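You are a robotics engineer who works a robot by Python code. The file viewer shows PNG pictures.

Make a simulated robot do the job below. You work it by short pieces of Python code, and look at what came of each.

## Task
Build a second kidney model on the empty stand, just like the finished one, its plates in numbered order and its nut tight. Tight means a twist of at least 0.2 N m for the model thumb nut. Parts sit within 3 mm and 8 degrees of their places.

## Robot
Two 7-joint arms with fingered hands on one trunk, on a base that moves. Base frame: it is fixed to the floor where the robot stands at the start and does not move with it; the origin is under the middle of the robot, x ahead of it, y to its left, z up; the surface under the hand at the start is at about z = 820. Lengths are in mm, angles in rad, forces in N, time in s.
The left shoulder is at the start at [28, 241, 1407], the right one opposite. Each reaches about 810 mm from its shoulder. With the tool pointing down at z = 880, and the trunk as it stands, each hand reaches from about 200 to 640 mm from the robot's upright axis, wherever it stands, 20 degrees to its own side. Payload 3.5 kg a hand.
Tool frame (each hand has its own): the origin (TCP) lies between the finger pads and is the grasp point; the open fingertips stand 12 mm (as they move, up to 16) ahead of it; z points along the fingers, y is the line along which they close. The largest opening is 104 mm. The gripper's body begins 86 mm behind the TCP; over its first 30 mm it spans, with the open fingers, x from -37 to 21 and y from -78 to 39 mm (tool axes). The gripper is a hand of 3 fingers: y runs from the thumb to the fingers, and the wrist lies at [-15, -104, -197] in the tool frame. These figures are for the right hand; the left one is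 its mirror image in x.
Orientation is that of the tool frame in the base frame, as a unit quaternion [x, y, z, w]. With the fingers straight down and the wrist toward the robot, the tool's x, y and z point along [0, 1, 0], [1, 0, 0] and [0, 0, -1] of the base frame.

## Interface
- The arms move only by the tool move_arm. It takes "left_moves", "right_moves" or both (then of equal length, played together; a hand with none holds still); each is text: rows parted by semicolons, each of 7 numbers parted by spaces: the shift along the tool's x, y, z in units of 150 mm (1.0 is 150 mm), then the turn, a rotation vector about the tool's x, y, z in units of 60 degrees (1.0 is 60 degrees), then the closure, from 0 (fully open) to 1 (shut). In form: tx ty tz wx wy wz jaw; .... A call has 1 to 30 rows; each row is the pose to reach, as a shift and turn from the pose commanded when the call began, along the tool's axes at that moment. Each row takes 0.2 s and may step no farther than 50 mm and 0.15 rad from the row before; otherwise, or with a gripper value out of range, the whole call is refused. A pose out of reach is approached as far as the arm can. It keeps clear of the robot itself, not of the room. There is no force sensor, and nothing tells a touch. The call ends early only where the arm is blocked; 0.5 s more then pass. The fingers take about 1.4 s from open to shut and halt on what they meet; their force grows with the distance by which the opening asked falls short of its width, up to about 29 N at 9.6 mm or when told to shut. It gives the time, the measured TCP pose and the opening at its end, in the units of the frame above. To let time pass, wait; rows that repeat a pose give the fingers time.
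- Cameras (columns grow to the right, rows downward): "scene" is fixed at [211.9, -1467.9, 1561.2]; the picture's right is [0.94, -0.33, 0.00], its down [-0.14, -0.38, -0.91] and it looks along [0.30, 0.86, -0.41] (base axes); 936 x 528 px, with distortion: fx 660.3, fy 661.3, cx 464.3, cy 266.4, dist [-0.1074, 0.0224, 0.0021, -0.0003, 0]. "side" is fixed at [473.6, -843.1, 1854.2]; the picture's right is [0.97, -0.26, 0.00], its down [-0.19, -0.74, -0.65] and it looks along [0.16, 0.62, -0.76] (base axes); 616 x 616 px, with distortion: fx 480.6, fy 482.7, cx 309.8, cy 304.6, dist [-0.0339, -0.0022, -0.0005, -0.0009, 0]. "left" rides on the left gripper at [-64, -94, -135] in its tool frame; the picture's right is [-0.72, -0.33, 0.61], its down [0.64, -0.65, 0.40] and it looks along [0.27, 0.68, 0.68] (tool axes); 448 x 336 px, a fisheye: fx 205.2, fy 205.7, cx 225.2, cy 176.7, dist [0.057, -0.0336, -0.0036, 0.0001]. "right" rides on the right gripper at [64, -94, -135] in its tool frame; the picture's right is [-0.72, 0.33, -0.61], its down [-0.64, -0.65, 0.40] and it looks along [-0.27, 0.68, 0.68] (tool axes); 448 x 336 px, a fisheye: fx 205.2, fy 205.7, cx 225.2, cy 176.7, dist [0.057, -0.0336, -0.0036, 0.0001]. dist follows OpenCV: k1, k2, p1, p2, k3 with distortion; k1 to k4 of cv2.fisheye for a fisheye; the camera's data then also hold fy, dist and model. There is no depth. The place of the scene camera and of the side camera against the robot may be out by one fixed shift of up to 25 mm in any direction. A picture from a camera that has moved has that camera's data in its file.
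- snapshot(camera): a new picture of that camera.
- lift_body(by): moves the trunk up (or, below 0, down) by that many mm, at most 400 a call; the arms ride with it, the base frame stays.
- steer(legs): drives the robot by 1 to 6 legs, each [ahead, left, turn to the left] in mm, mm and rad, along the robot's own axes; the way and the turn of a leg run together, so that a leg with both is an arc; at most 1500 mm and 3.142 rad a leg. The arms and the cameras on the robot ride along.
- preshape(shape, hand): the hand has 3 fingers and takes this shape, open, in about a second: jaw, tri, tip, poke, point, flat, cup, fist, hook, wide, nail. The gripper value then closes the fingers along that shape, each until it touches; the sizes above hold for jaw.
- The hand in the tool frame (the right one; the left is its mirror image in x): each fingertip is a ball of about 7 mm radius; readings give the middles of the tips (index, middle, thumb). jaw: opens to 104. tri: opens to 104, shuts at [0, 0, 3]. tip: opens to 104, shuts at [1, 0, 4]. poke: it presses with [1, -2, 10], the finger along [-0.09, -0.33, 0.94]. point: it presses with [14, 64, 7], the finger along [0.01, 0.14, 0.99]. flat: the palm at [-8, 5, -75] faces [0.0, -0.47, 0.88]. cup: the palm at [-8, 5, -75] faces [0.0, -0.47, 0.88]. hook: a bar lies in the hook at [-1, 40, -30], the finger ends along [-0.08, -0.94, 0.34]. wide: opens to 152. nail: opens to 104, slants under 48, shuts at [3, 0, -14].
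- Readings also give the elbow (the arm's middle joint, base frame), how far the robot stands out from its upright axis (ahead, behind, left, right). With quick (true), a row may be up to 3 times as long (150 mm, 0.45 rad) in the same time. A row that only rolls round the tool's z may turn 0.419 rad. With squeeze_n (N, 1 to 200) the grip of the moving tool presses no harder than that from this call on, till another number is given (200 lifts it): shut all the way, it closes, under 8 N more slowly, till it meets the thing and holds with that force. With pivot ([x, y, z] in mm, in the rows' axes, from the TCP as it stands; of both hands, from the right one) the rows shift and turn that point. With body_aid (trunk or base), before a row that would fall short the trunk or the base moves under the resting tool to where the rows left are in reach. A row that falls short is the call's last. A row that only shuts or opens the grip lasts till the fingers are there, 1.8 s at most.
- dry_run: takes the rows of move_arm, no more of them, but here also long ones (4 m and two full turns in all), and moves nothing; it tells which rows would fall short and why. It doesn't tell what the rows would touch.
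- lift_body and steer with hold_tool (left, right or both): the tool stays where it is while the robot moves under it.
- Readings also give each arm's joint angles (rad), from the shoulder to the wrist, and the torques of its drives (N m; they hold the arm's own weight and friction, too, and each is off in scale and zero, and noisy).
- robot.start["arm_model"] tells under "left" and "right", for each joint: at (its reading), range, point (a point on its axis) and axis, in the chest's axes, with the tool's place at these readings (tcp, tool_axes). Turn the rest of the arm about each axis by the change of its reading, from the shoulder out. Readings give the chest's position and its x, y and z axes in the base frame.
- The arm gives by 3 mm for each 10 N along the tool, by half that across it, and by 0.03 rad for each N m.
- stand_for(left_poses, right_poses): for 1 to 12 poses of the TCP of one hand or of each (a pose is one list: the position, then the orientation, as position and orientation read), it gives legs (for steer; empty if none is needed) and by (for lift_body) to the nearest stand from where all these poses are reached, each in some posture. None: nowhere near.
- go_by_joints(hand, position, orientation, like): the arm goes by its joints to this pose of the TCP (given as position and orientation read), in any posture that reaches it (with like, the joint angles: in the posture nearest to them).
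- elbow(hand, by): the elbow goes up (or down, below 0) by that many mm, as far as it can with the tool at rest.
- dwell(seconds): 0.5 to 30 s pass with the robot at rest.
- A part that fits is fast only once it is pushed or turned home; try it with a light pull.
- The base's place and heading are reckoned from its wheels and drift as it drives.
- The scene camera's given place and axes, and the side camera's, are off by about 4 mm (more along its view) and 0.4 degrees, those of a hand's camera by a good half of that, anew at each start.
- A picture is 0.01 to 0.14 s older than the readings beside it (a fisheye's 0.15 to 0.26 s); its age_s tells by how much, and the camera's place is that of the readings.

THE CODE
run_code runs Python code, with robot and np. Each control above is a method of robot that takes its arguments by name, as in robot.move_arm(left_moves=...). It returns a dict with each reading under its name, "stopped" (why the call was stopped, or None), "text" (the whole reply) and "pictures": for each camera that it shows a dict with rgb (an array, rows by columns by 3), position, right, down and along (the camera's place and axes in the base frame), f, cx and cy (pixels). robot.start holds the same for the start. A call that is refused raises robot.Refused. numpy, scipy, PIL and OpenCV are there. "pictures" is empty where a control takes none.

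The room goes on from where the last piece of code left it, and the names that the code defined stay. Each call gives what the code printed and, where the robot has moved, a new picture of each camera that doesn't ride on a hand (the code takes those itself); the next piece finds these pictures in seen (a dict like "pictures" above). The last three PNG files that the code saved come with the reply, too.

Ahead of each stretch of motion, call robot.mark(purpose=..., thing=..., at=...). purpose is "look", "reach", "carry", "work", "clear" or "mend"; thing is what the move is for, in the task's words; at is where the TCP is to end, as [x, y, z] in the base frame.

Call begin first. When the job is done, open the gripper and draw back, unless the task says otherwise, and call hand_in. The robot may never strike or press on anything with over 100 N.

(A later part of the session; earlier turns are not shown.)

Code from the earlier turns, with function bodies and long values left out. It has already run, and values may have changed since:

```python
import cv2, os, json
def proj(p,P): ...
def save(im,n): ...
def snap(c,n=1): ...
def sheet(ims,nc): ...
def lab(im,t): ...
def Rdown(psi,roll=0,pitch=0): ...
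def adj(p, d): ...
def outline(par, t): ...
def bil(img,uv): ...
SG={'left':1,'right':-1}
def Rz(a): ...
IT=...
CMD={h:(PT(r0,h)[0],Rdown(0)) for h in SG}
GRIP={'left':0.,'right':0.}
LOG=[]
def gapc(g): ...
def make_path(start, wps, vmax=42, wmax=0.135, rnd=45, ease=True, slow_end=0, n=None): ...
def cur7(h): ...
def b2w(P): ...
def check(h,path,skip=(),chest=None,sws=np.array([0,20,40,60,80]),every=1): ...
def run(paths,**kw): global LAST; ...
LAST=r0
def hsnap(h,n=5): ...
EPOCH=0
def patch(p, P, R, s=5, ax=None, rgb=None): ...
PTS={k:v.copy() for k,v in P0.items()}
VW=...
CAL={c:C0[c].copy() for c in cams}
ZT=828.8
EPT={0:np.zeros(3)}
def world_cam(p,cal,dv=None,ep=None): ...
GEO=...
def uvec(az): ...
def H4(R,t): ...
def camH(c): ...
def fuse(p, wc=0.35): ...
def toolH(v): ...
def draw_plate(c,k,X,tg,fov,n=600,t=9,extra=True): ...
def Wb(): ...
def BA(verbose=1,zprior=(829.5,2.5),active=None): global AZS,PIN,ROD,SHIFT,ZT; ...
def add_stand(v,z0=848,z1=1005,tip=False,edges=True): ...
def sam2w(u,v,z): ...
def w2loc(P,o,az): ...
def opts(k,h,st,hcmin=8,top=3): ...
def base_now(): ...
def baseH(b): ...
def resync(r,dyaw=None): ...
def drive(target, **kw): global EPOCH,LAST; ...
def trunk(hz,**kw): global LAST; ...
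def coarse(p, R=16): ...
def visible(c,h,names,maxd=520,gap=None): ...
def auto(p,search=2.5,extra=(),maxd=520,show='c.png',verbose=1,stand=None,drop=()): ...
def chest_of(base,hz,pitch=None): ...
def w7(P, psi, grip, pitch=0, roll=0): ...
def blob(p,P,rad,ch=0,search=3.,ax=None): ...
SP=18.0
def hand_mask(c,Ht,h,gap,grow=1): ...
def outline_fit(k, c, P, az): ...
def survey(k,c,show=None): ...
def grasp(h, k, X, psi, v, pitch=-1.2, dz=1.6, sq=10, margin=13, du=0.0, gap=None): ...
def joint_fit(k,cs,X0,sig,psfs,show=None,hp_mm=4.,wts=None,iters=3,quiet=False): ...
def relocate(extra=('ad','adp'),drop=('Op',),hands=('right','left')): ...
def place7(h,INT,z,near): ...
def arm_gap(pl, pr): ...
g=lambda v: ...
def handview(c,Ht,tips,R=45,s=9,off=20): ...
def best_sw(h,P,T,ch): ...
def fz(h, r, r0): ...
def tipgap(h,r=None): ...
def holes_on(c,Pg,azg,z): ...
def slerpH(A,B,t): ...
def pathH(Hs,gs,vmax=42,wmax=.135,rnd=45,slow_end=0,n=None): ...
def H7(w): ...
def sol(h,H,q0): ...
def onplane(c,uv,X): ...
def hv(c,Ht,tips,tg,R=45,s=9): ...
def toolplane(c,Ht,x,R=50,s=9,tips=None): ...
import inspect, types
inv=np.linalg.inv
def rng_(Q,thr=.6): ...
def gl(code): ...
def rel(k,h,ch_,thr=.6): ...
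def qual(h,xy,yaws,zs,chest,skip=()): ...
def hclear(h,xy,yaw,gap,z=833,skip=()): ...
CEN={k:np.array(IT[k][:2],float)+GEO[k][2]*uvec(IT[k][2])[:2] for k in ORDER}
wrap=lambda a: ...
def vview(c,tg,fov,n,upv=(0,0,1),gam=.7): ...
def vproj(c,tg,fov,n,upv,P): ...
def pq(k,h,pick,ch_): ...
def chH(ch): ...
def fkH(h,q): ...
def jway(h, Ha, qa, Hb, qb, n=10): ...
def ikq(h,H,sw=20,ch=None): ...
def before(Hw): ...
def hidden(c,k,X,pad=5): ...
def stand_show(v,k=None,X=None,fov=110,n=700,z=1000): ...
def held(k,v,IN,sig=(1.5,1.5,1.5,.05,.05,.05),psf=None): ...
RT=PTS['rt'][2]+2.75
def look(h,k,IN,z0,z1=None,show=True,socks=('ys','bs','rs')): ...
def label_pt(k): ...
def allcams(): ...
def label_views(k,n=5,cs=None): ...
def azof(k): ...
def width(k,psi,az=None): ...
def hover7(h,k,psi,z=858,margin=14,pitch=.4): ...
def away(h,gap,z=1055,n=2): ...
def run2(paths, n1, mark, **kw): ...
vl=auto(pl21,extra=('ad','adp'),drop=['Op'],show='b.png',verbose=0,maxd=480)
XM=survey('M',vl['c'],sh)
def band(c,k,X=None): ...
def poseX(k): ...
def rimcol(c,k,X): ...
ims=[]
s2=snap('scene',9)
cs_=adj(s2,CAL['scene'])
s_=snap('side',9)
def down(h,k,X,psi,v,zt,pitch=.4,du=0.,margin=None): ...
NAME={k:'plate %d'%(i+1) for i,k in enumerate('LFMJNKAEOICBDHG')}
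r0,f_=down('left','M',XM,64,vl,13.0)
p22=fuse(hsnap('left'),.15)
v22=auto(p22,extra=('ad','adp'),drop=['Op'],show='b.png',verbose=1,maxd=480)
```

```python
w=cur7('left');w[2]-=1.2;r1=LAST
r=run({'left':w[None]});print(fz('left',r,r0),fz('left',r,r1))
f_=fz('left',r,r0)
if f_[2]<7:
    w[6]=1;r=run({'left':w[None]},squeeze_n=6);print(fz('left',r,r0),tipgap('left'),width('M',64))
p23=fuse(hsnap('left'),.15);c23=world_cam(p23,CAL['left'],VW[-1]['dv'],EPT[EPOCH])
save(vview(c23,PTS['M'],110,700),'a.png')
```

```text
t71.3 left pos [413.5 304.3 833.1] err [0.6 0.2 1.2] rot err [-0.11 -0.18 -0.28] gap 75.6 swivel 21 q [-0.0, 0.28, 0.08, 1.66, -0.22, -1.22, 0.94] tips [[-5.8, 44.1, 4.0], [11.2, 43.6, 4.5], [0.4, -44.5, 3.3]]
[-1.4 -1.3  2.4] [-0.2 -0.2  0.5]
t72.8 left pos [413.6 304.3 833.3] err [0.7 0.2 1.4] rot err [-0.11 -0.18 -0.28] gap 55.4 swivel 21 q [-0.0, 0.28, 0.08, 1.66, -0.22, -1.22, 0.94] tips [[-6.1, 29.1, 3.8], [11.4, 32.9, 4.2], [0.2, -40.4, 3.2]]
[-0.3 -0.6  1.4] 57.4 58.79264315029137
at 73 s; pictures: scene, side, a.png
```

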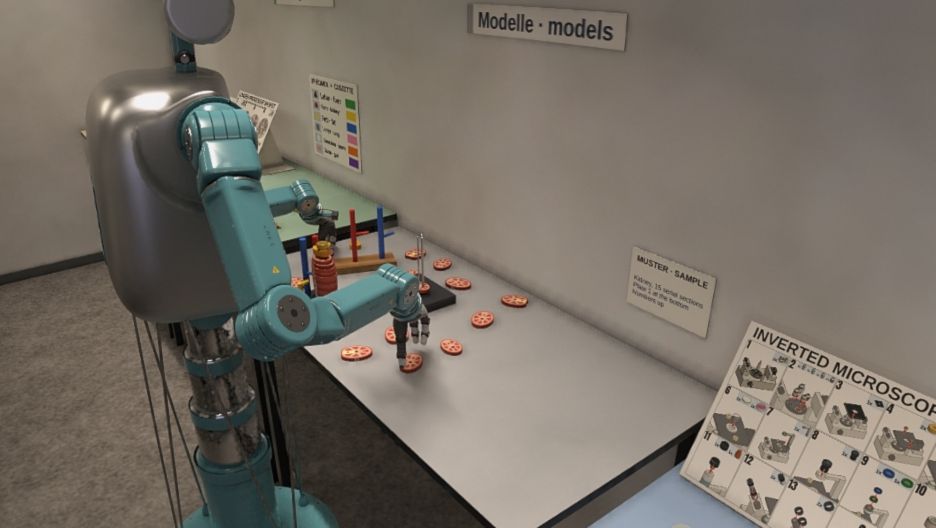

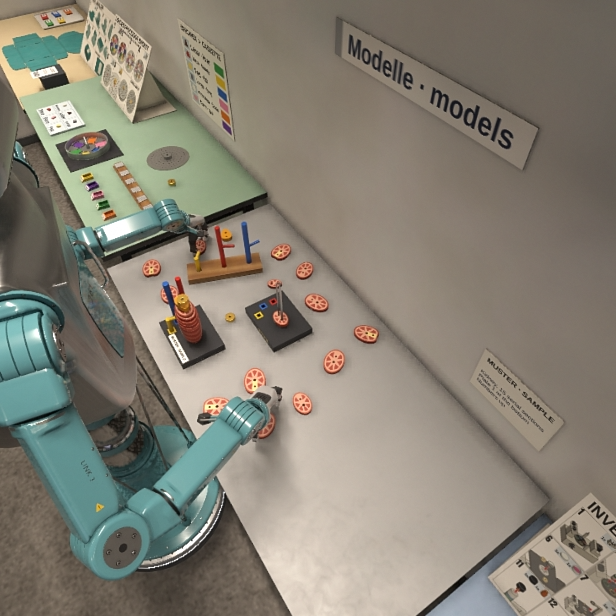

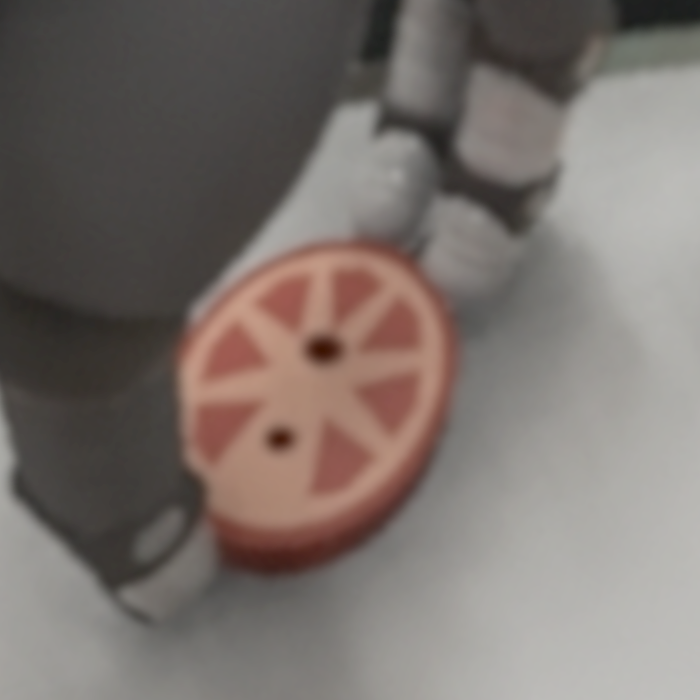

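```python
T23=camH(c23)@inv(camH(adj(p23,CAL['left'])))@p23['tool']
X23=joint_fit('M',[c23],XM,[4,4,.01,.001,.001,.1],[.9]);INM=inv(T23)@X23;print(INM.round(2))
tgt=place7('left',INM,RT+9+7,-85);print(tgt)
robot.mark(purpose='carry',thing='plate 3',at=[float(x) for x in tgt[:3]])
w=cur7('left');w[2]+=30;r=run({'left':make_path(cur7('left'),[w],n=3)});print(tipgap('left'))
p24=fuse(hsnap('left'),.3);c24=world_cam(p24,CAL['left'],None,EPT[EPOCH]);T24=Wb()@p24['tool']
X24=joint_fit('M',[c24],T24@INM,[2,2,1.5,.05,.05,.05],[.9]);INM2=inv(T24)@X24;print(INM2.round(3))
save(sheet([draw_plate(c24,'M',X24,X24[:3,3],110,700,extra=False),vview(c24,X24[:3,3],110,700)],2),'a.png')
```

```text
shift [ 1.68 -3.85  0.  ] +- [0.03 0.03 0.  ] turn [0.   0.   1.98] +- [0.   0.   0.13] rms [(1668, 0.25)]
[[-0.25 -0.97 -0.    2.79]
 [-0.97  0.25 -0.01  2.  ]
 [ 0.01  0.   -1.    4.46]
 [ 0.    0.    0.    1.  ]]
[ 593.258  -75.845 1028.032  -86.362   -0.207    0.453    1.   ]
t73.9 left pos [412.7 303.7 863.5] err [-0.2 -0.4  1.6] rot err [-0.11 -0.18 -0.28] gap 33.9 swivel 21 q [-0.0, 0.29, 0.1, 1.76, -0.2, -1.31, 0.91] tips [[-6.2, 19.5, 4.6], [10.8, 23.2, 3.4], [-0.3, -25.5, 3.0]]
32.8
shift [2.13 1.08 5.02] +- [0.69 0.51 0.96] turn [1.28 8.12 5.6 ] +- [2.   1.85 1.27] rms [(498, 1.01)]
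[[-0.339 -0.94  -0.024  1.201]
 [-0.929  0.339 -0.149  0.17 ]
 [ 0.148 -0.028 -0.989 -0.546]
 [ 0.     0.     0.     1.   ]]
at 75 s; pictures: scene, side, a.png
```

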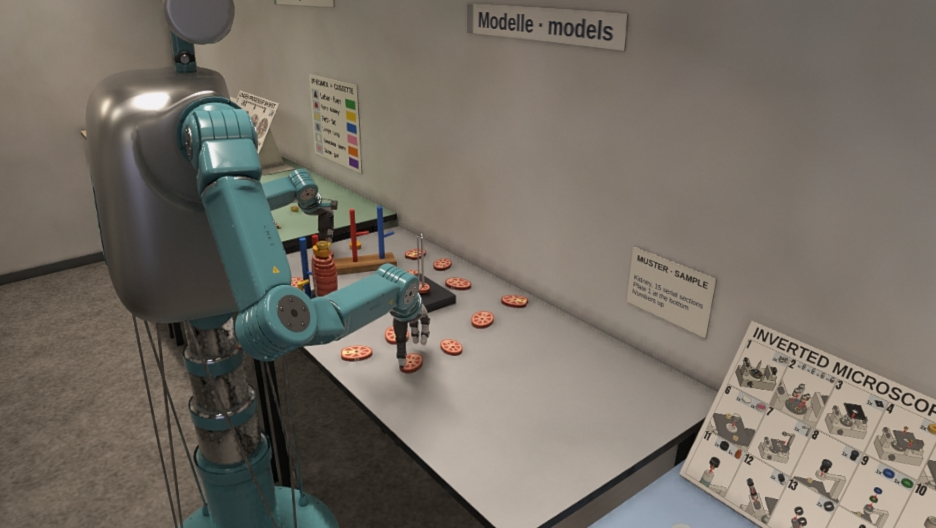

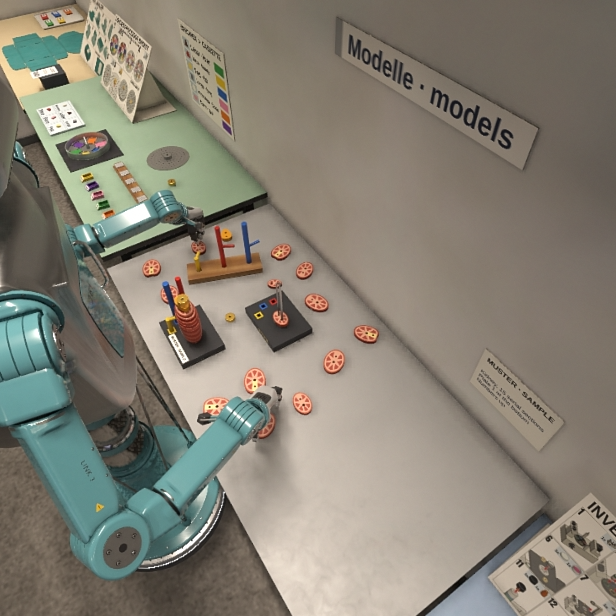

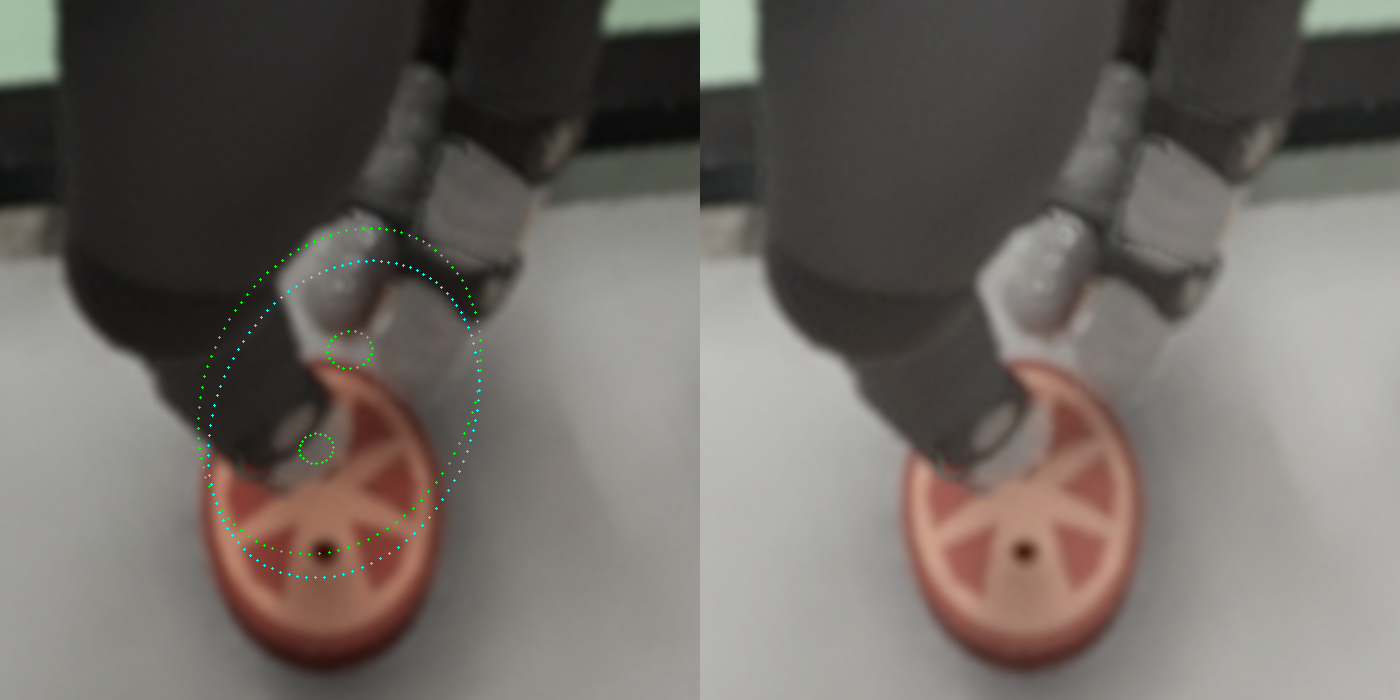

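```python
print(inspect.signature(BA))
for i,(cm,r_) in enumerate(LOG):
    for h in SG:
        if (r_[h+'_position'][2]<900) and (i==0 or r_[h+'_position']!=LOG[i-1][1][h+'_position'] or r_[h+'_fingertips']!=LOG[i-1][1][h+'_fingertips']):
            print(i,'t',r_['time_s'],h[0],'cmd z %.1f read %.1f'%(cm[h][0][2],r_[h+'_position'][2]),'tq',r_[h+'_joint torques'],'F vs prev',fz(h,r_,LOG[i-1][1]),'q',np.round(r_[h+'_joint angles'],3).tolist())
for j,v_ in enumerate(VW):
    if v_['cam'] in SG and toolH(v_)[2,3]<900: print(j,v_['cam'],'tool z %.1f'%toolH(v_)[2,3],'cmd %.1f read %.1f'%(v_['p']['cmd'][0][2],v_['p']['read'][0][2]),'dv',v_['dv'][2].round(1))
```

```text
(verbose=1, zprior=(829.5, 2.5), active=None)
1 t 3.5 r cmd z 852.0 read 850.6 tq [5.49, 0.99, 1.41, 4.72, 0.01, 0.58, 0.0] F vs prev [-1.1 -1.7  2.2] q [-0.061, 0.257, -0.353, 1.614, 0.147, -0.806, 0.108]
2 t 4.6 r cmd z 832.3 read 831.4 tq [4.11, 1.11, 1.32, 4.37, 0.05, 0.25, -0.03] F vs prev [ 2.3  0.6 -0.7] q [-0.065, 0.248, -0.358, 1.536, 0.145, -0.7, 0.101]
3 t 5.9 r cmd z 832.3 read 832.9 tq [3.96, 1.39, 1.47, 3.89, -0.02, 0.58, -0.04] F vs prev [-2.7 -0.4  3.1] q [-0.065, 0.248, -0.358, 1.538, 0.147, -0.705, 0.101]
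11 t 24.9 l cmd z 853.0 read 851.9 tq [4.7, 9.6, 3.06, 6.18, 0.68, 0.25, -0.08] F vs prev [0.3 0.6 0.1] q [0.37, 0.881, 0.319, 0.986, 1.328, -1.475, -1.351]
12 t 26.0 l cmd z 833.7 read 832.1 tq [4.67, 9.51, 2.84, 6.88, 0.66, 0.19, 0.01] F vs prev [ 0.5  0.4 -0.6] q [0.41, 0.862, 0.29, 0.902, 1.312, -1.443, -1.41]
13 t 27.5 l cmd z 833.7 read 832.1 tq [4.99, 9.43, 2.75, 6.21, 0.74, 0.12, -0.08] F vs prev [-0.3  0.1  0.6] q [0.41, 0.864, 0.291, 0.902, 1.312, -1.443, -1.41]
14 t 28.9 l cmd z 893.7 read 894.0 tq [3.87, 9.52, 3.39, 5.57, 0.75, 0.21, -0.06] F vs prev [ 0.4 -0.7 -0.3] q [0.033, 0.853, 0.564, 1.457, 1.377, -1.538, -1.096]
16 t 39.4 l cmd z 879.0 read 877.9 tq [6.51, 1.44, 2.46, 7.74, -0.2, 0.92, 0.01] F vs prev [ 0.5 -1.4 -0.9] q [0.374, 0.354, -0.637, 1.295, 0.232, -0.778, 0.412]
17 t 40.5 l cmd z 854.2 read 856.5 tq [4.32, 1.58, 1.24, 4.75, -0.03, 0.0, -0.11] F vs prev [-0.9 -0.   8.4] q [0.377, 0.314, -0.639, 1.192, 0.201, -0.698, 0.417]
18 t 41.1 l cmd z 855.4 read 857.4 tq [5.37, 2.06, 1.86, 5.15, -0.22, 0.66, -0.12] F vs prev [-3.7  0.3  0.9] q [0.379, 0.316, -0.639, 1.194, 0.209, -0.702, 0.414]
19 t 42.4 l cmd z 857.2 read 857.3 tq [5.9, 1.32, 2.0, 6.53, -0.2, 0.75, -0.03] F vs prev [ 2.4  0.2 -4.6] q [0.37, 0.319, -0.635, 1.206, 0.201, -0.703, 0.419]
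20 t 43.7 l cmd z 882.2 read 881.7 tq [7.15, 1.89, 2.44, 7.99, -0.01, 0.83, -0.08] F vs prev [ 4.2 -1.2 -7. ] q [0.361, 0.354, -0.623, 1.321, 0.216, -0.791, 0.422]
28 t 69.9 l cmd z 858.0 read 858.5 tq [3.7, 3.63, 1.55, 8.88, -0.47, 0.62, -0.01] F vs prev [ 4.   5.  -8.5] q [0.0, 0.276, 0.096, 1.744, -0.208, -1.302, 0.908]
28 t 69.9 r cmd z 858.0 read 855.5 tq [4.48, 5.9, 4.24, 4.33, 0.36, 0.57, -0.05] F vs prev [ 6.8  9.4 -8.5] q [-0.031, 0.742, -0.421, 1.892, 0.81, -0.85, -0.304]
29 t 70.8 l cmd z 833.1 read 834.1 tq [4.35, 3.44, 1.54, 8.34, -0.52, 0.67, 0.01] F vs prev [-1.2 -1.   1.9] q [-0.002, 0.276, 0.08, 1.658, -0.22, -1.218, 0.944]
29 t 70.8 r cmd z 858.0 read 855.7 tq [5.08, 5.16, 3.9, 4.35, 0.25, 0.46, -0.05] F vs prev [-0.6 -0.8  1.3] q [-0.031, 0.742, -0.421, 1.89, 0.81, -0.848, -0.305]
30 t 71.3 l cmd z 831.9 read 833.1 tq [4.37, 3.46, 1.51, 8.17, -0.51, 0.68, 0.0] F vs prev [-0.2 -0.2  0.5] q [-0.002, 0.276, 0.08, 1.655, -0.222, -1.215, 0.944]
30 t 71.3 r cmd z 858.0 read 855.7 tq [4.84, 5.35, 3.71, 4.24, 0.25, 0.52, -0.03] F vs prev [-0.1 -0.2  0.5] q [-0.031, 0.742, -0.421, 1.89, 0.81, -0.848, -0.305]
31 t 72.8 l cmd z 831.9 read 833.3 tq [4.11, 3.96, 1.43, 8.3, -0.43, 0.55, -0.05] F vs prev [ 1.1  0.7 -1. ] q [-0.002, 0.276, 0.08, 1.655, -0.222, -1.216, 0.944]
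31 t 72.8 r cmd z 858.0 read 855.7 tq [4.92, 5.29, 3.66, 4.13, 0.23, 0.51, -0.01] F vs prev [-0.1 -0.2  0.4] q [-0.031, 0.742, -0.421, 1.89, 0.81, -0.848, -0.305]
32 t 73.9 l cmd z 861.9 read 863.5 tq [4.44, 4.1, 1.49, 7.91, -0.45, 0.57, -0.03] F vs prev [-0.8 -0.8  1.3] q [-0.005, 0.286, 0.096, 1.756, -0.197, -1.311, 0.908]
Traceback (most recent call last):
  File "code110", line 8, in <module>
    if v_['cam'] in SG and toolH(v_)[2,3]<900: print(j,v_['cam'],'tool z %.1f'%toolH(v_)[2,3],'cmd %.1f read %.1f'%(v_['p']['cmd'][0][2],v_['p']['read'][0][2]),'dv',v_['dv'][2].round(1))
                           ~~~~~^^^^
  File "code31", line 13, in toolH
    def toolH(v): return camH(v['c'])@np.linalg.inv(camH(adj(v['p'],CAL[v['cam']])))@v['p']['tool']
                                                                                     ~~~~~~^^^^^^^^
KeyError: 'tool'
at 75 s; pictures: none, as the robot has not moved
```

```python
r_=robot.snapshot(camera='left');print({k:v for k,v in r_.items() if k not in('pictures','text')})
p25=fuse(hsnap('left'));c25=world_cam(p25,CAL['left'],None,EPT[EPOCH])
s_=snap('side',5);cd_=adj(s_,CAL['side'])
best=None
for az_ in (-95,-85,-75,-65):
    X_=joint_fit('M',[c25],H4(Rz(np.radians(az_)),[412,300,ZT]),[5,5,.01,.001,.001,.2],[.9]);print(X_[:3,3],np.degrees(np.arctan2(X_[1,0],X_[0,0])))
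o_,U,V,_=patch(c25,np.array([412,297,ZT]),50,8,[np.array([1.,0,0]),np.array([0,1.,0])])
save(sheet([draw_plate(c25,'M',X_,X_[:3,3],110,800,extra=False),cv2.resize(np.clip(o_[::-1],0,255).astype(np.uint8),(800,800))],2),'a.png')
```

```text
{'stopped': None, 'taken': ''}
shift [-2.79 -4.4   0.  ] +- [0.06 0.07 0.  ] turn [ 0.    0.   18.06] +- [0.   0.   0.24] rms [(1062, 0.33)]
[407.859 303.161 829.382] -76.93840786505358
shift [-3.51 -3.85  0.  ] +- [0.06 0.07 0.  ] turn [0.   0.   8.07] +- [0.   0.   0.24] rms [(1062, 0.33)]
[407.857 303.16  829.382] -76.93293887416044
shift [-4.12 -3.18  0.  ] +- [0.05 0.07 0.  ] turn [ 0.    0.   -1.93] +- [0.   0.   0.24] rms [(1062, 0.33)]
[407.856 303.16  829.382] -76.92838181481582
shift [-4.61 -2.42  0.  ] +- [0.05 0.07 0.  ] turn [  0.     0.   -11.92] +- [0.   0.   0.24] rms [(1062, 0.33)]
[407.855 303.159 829.382] -76.92133328441166
at 75 s; pictures: a.png
```

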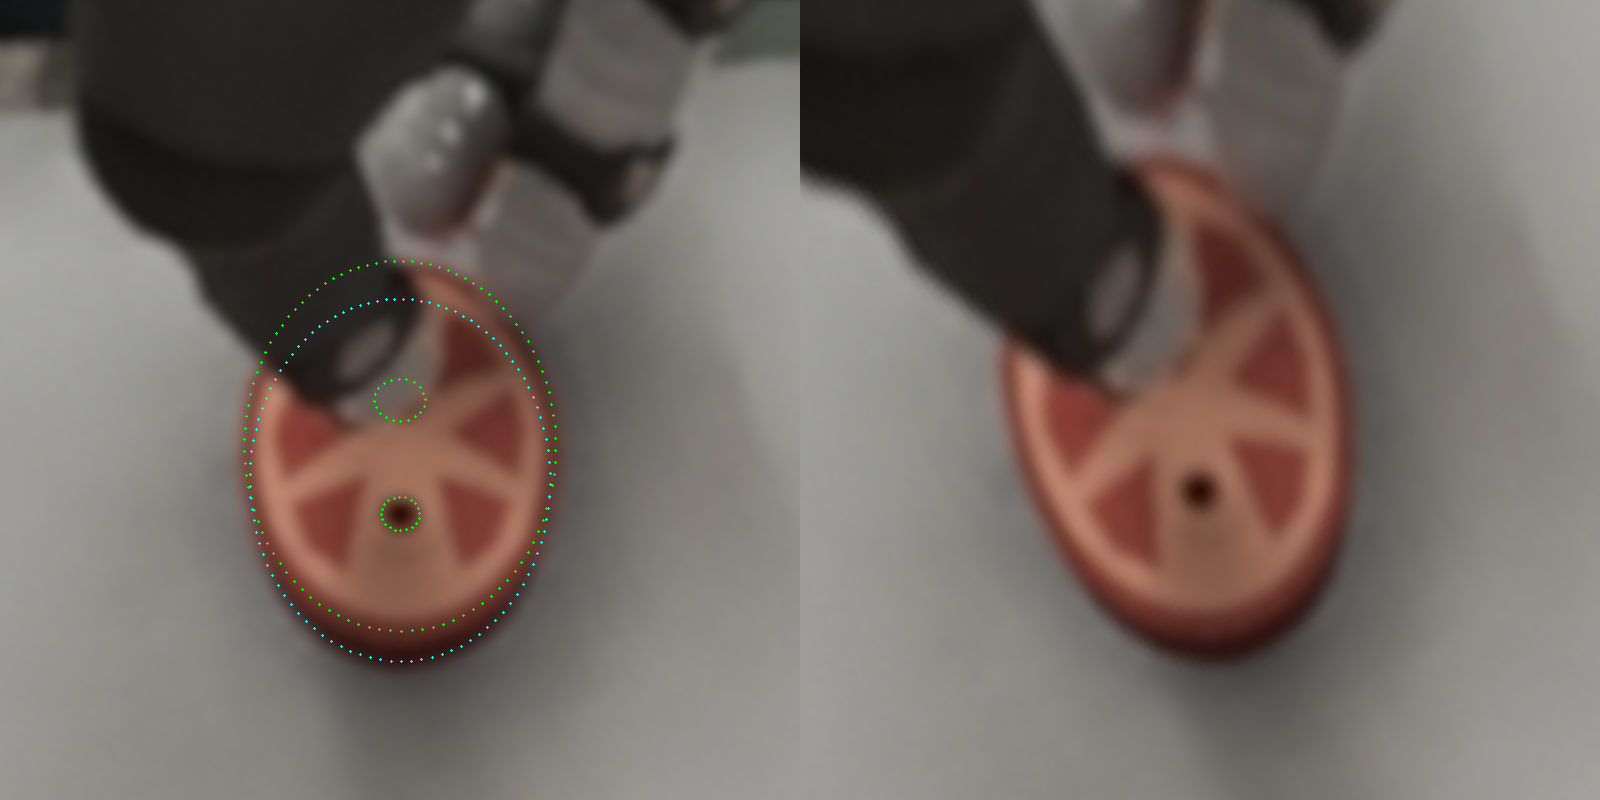

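```python
def moved(k,X):
    # a plate has a new place: forget its old observations
    for v in VW:
        for n in(k,k+'p'):
            if n in v['obs']:
                nn=n[0]+'o%d'%NMOVE[0]+n[1:] if False else None
                v['obs'].pop(n)
    PTS[k]=X[:3,3].copy();PTS[k+'p']=(X@[SP,0,0,1])[:3];IT[k]=(X[0,3],X[1,3],azof(k),IT[k][3]);CEN[k]=(X@[GEO[k][2],0,0,1])[:2]
XM2=X_.copy();T25=Wb()@p25['tool'];e25=T25[:3,3]-b2w(CMD['left'][0]);print(e25)
psi_=-76.9+90;C_=(XM2@[GEO['M'][2],0,0,1])[:3];P_=C_-Rdown(psi_)[:,0]*1.2;P_[:2]-=e25[:2]
wd=w7(np.r_[P_[:2],831.2],psi_,gapc(56),-.6);wh=wd.copy();wh[2]=856
pth=np.vstack([make_path(cur7('left'),[wh,wd],rnd=12,slow_end=4)]);pth[:,6]=gapc(56)
print(pth.round(1));check('left',pth,every=3)
```

```text
[-0.194 -0.711  0.501]
[[412.6 303.8 861.6  61.1   0.    0.3   0.5]
 [412.1 303.3 860.9  55.3   0.    0.2   0.5]
 [411.3 302.5 860.   47.7   0.    0.1   0.5]
 [410.6 301.8 859.1  40.    0.   -0.1   0.5]
 [409.8 301.  858.2  32.3   0.   -0.2   0.5]
 [409.  300.2 857.3  24.7   0.   -0.4   0.5]
 [408.4 299.6 856.6  18.1   0.   -0.5   0.5]
 [408.  299.2 851.3  13.6   0.   -0.6   0.5]
 [407.9 299.1 836.2  13.2   0.   -0.6   0.5]
 [407.9 299.1 831.2  13.2   0.   -0.6   0.5]]
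0 [413, 304, 862, 61] d414 hand 25 red mar [0.42, 0.67, 0.69, 0.7, 0.74] arm [126, 139, 142, 151, 153] torso 229
3 [411, 302, 859, 40] d410 hand 49 table2 mar [0.41, 0.66, 0.73, 0.73, 0.73] arm [144, 154, 145, 164, 169] torso 236
6 [408, 300, 857, 18] d420 hand 58 rack mar [0.43, 0.66, 0.78, 0.78, 0.78] arm [143, 146, 145, 149, 156] torso 247
9 [408, 299, 831, 13] d441 hand 55 rack mar [0.44, 0.65, 0.89, 0.89, 0.89] arm [129, 124, 124, 127, 133] torso 250
at 75 s; pictures: none, as the robot has not moved
```

```python
r0=LAST
pth=np.vstack([pth[:8]]+[wd+np.r_[0,0,dz_,0,0,0,0] for dz_ in(10,3.5,1,0)])
robot.mark(purpose='mend',thing='plate 3',at=[float(x) for x in wd[:3]])
r=run({'left':pth})
def ref_torque(h,r,r0):
    return fz(h,r,r0)
print(fz('left',r,r0),r['left_joint torques'],r0['left_joint torques'])
p26=fuse(hsnap('left'),.15);c26=world_cam(p26,CAL['left'],None,EPT[EPOCH]);T26=Wb()@p26['tool']
X26=joint_fit('M',[c26],XM2,[3,3,2,.001,.001,.05],[.9]);print((inv(T26)@X26).round(2))
save(sheet([draw_plate(c26,'M',X26,X26[:3,3],110,700,extra=False),vview(c26,X26[:3,3],110,700)],2),'a.png')
```

```text
t77.7 left pos [410.2 299.1 831.6] err [ 2.3 -0.   0.4] rot err [ 0.12 -0.2  -0.  ] gap 55.5 swivel 59 q [-0.14, 0.72, -0.09, 1.63, 0.56, -0.72, 0.21] tips [[-5.7, 33.6, 4.3], [11.2, 34.8, 4.0], [0.1, -36.0, 2.9]]
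[ 0.4 -1.9  2. ] [2.95, 5.8, 2.63, 5.26, 0.02, 0.67, -0.13] [4.44, 4.1, 1.49, 7.91, -0.45, 0.57, -0.03]
shift [0.54 0.31 0.55] +- [0.18 0.24 0.35] turn [0.   0.   0.38] +- [0.   0.   0.14] rms [(1582, 0.27)]
[[-1.    0.01  0.    5.85]
 [ 0.01  1.    0.01 -1.95]
 [-0.    0.01 -1.    1.7 ]
 [ 0.    0.    0.    1.  ]]
at 78 s; pictures: scene, side, a.png
```

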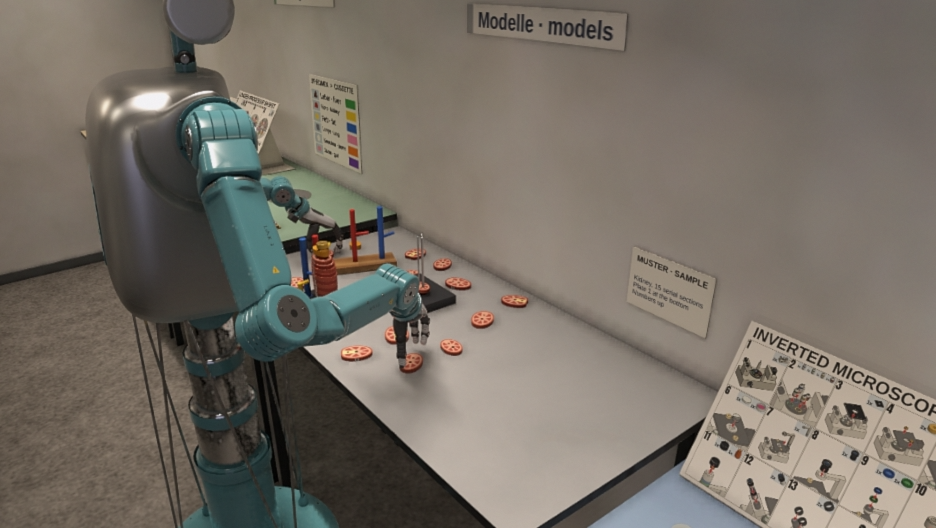

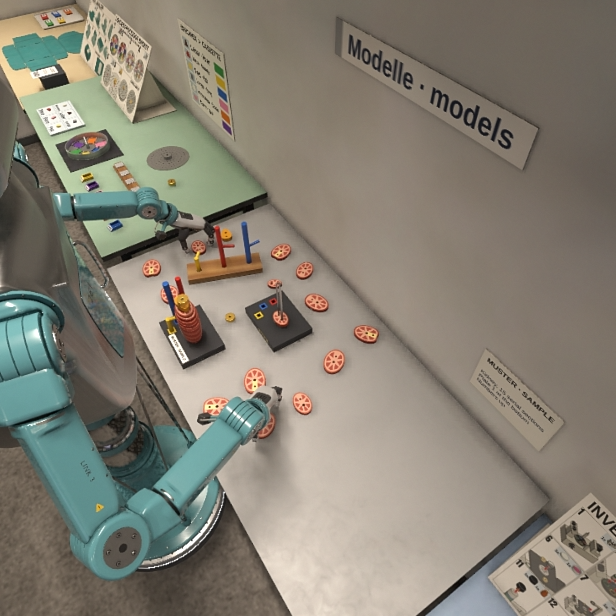

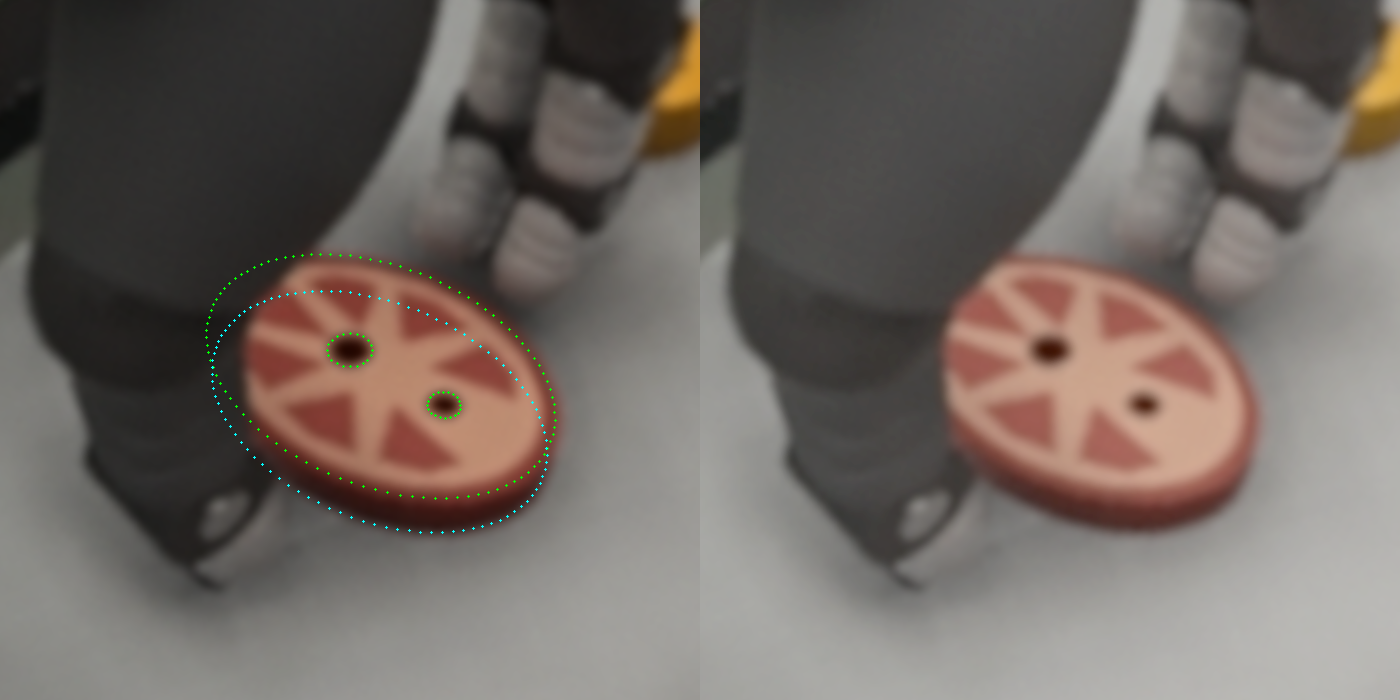

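```python
r1=LAST;w=cur7('left');w[2]-=1.0
r=run({'left':w[None]});print(fz('left',r,r1),r['left_joint torques'],r1['left_joint torques'])
p27=fuse(hsnap('left'),.15);c27=world_cam(p27,CAL['left'],None,EPT[EPOCH]);T27=Wb()@p27['tool']
X27=joint_fit('M',[c27],T27@inv(T26)@X26,[1,1,1,.001,.001,.05],[.9]);print((inv(T27)@X27).round(2))
def uvholes(c,X): return proj(c,(X@np.array([[0,0,0,1],[18,0,0,1.]]).T).T[:,:3]).round(2).tolist()
print(uvholes(c26,X26),uvholes(c27,X27))
```

```text
t78.0 left pos [410.2 299.  831.5] err [ 2.3 -0.1  1.3] rot err [ 0.03 -0.13 -0.  ] gap 55.5 swivel 59 q [-0.13, 0.72, -0.09, 1.63, 0.56, -0.73, 0.21] tips [[-5.7, 33.6, 4.3], [11.2, 34.8, 4.0], [0.1, -36.0, 2.9]]
[ 2.1  0.6 -2.8] [3.11, 6.39, 2.77, 5.64, 0.04, 0.49, -0.06] [2.95, 5.8, 2.63, 5.26, 0.02, 0.67, -0.13]
shift [-0.02 -0.22  0.31] +- [0.16 0.23 0.33] turn [0.   0.   0.01] +- [0.   0.   0.14] rms [(1587, 0.27)]
[[-1.    0.01  0.    5.87]
 [ 0.01  1.    0.01 -2.16]
 [-0.    0.01 -1.    1.39]
 [ 0.    0.    0.    1.  ]]
[[226.61, 225.86], [242.5, 213.27]] [[226.46, 225.99], [242.37, 213.37]]
at 78 s; pictures: scene, side
```

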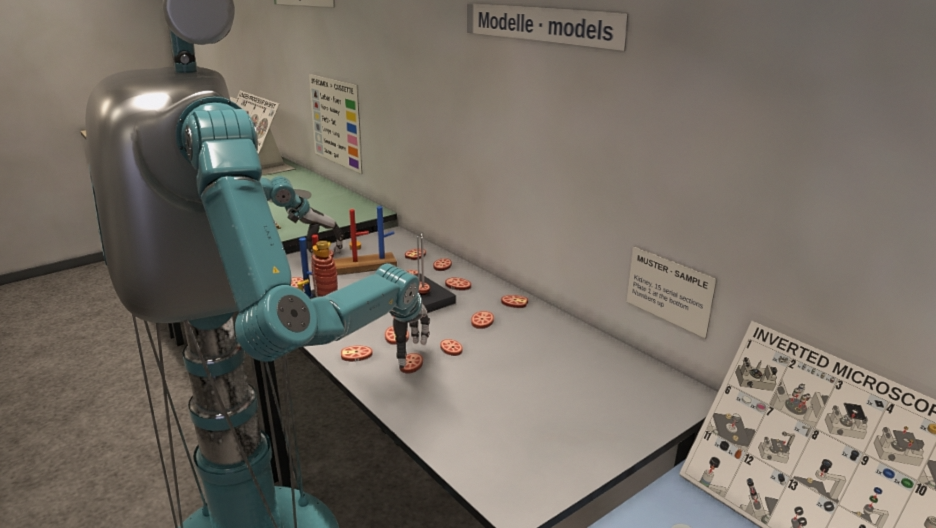

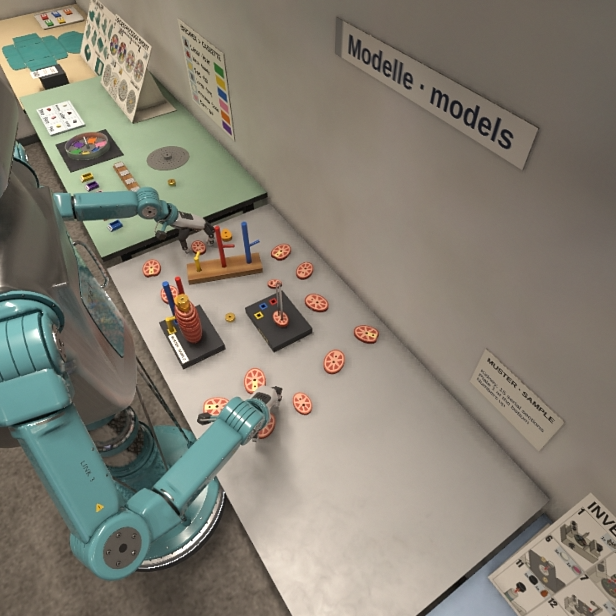

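```python
r1=LAST;w=cur7('left');w[6]=1;w[2]+=.5
w0=w.copy();w0[6]=1
r=run({'left':np.array([w,w])});print(fz('left',r,r1),tipgap('left'))
def inhand(h,k,IN,sig=(2,2,1.2,.04,.04,.06),show=True):
    p=fuse(hsnap(h),.3);c=world_cam(p,CAL[h],None,EPT[EPOCH]);T=Wb()@p['tool']
    X=joint_fit(k,[c],T@IN,list(sig),[.6 if h=='right' else .9]);IN=inv(T)@X
    t=np.c_[np.array(LAST[h+'_fingertips']),np.ones(3)]@inv(IN).T;tt_=np.linspace(0,6.283,720);ol=outline((0,0,0,GEO[k][0]/2,GEO[k][1]/2,GEO[k][2],GEO[k][3]),tt_)
    print('in hand',IN[:3,3].round(2),'yaw %.1f'%np.degrees(np.arctan2(IN[0,0],IN[1,0])),'tilt',np.degrees(IN[:2,2]).round(1),'| tips from rim',[round(float(np.linalg.norm(ol-q[:2],axis=1).min()),1) for q in t],'above top',t[:,2].round(1),'holes px',uvholes(c,X))
    if show: save(sheet([draw_plate(c,k,X,X[:3,3],110,700,extra=False),vview(c,X[:3,3],110,700)],2),'a.png')
    return IN
IN28=inhand('left','M',inv(T27)@X27,(3,3,.3,.002,.002,.06))
```

```text
t79.5 left pos [410.  298.9 831.5] err [ 2.1 -0.2  0.8] rot err [-0.06 -0.06 -0.  ] gap 36.2 swivel 59 q [-0.13, 0.72, -0.09, 1.63, 0.56, -0.73, 0.21] tips [[-6.7, 21.2, 3.5], [11.3, 22.2, 3.8], [-0.5, -30.8, 2.9]]
[-3.3 -1.1  3. ] 38.5
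shift [-0.64 -3.94 -0.14] +- [0.12 0.16 0.23] turn [ 0.    0.   -1.47] +- [0.   0.   0.15] rms [(1475, 0.29)]
in hand [ 6.48 -6.1   1.47] yaw -91.1 tilt [0.1 0.8] | tips from rim [7.1, 8.3, 3.6] above top [-1.7 -1.9 -1.8] holes px [[227.55, 230.19], [243.91, 218.03]]
at 80 s; pictures: scene, side, a.png
```

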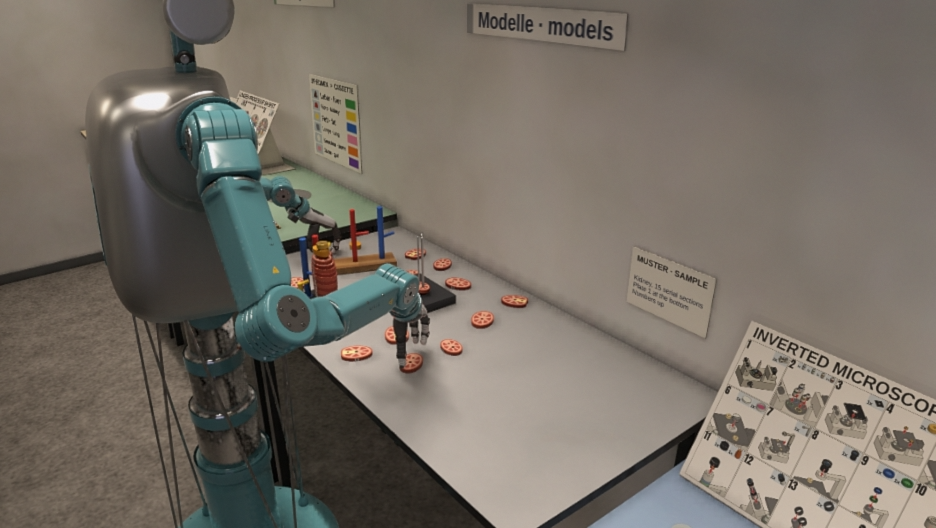

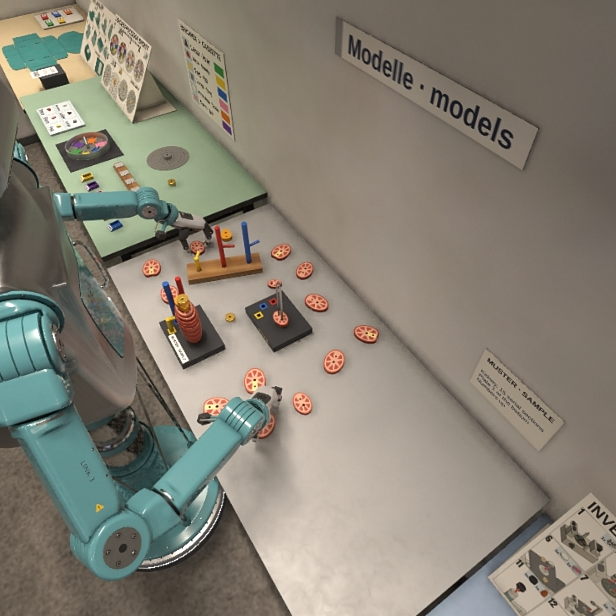

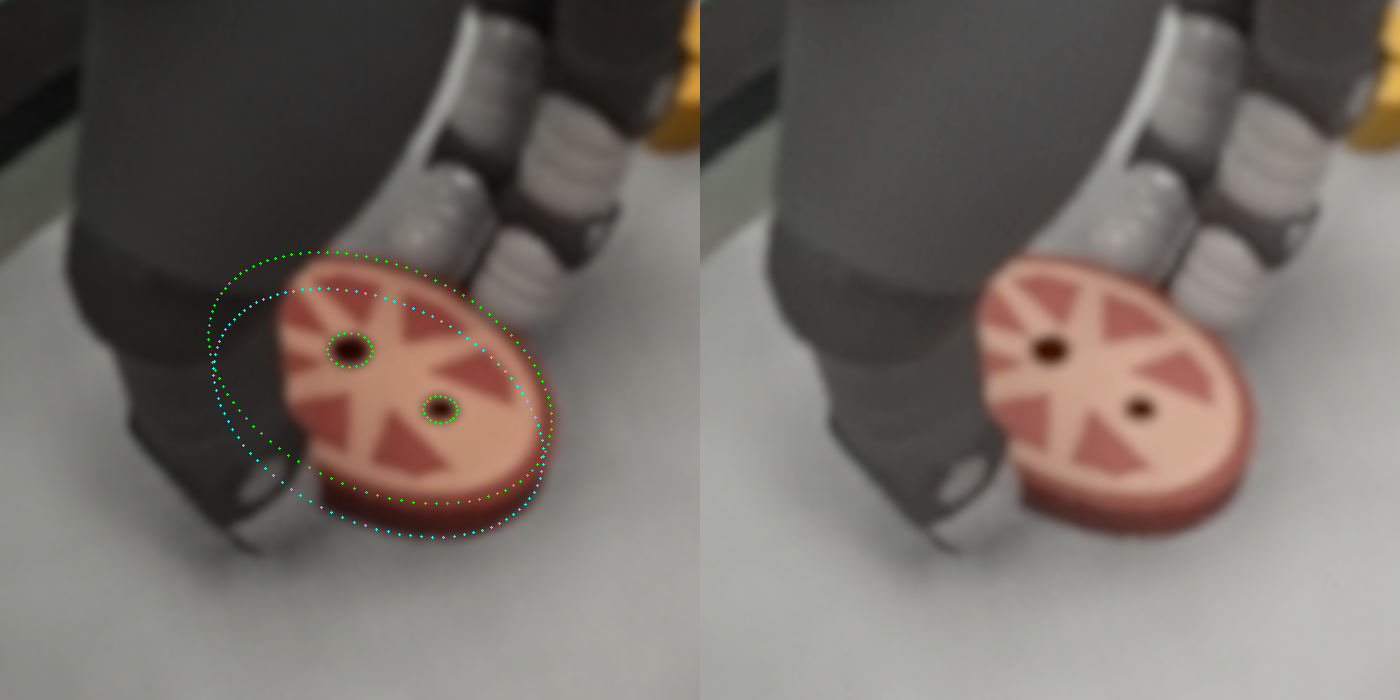

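```python
w=cur7('left');z0_=w[2]
rows=[w+np.r_[0,0,dz_,0,0,0,0] for dz_ in(1,2.5,5)]
w2=rows[-1].copy();w2[2]+=3;w2[3]-=55
pth=np.vstack([rows,make_path(rows[-1],[w2])]);check('left',pth,every=4)
r=run({'left':pth});print(tipgap('left'))
IN29=inhand('left','M',IN28,(3,3,1,.05,.05,.06))
```

```text
0 [408, 299, 832, 13] d441 hand 59 rack mar [0.44, 0.65, 0.89, 0.89, 0.89] arm [129, 125, 124, 127, 133] torso 250
4 [408, 299, 836, 5] d446 hand 62 rack mar [0.46, 0.67, 0.9, 0.92, 0.92] arm [126, 123, 123, 128, 135] torso 254
8 [408, 299, 838, -22] d480 hand 53 table2 mar [0.57, 0.74, 0.93, 1.11, 1.11] arm [116, 115, 118, 125, 133] torso 255
12 [408, 299, 839, -42] d509 hand 44 table2 mar [0.4, 0.56, 0.74, 0.94, 1.08] arm [116, 117, 120, 127, 134] torso 252
t82.4 left pos [410.8 299.  838.8] err [ 2.9 -0.1  0.1] rot err [-0.01 -0.61  0.28] gap 36.1 swivel 72 q [0.2, 0.9, -0.38, 1.22, 1.67, -0.93, -1.32] tips [[-6.7, 21.2, 3.5], [11.3, 22.2, 3.8], [-0.5, -30.8, 2.9]]
38.5
shift [-0.    0.48 -0.11] +- [0.26 0.32 0.48] turn [ 0.17 -2.7  -0.48] +- [0.39 0.39 0.25] rms [(1406, 0.36)]
in hand [ 6.48 -5.63  1.58] yaw -91.5 tilt [2.8 0.7] | tips from rim [6.7, 7.8, 4.0] above top [-2.2 -1.6 -2. ] holes px [[227.44, 229.75], [243.23, 217.48]]
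at 82 s; pictures: scene, side, a.png
```

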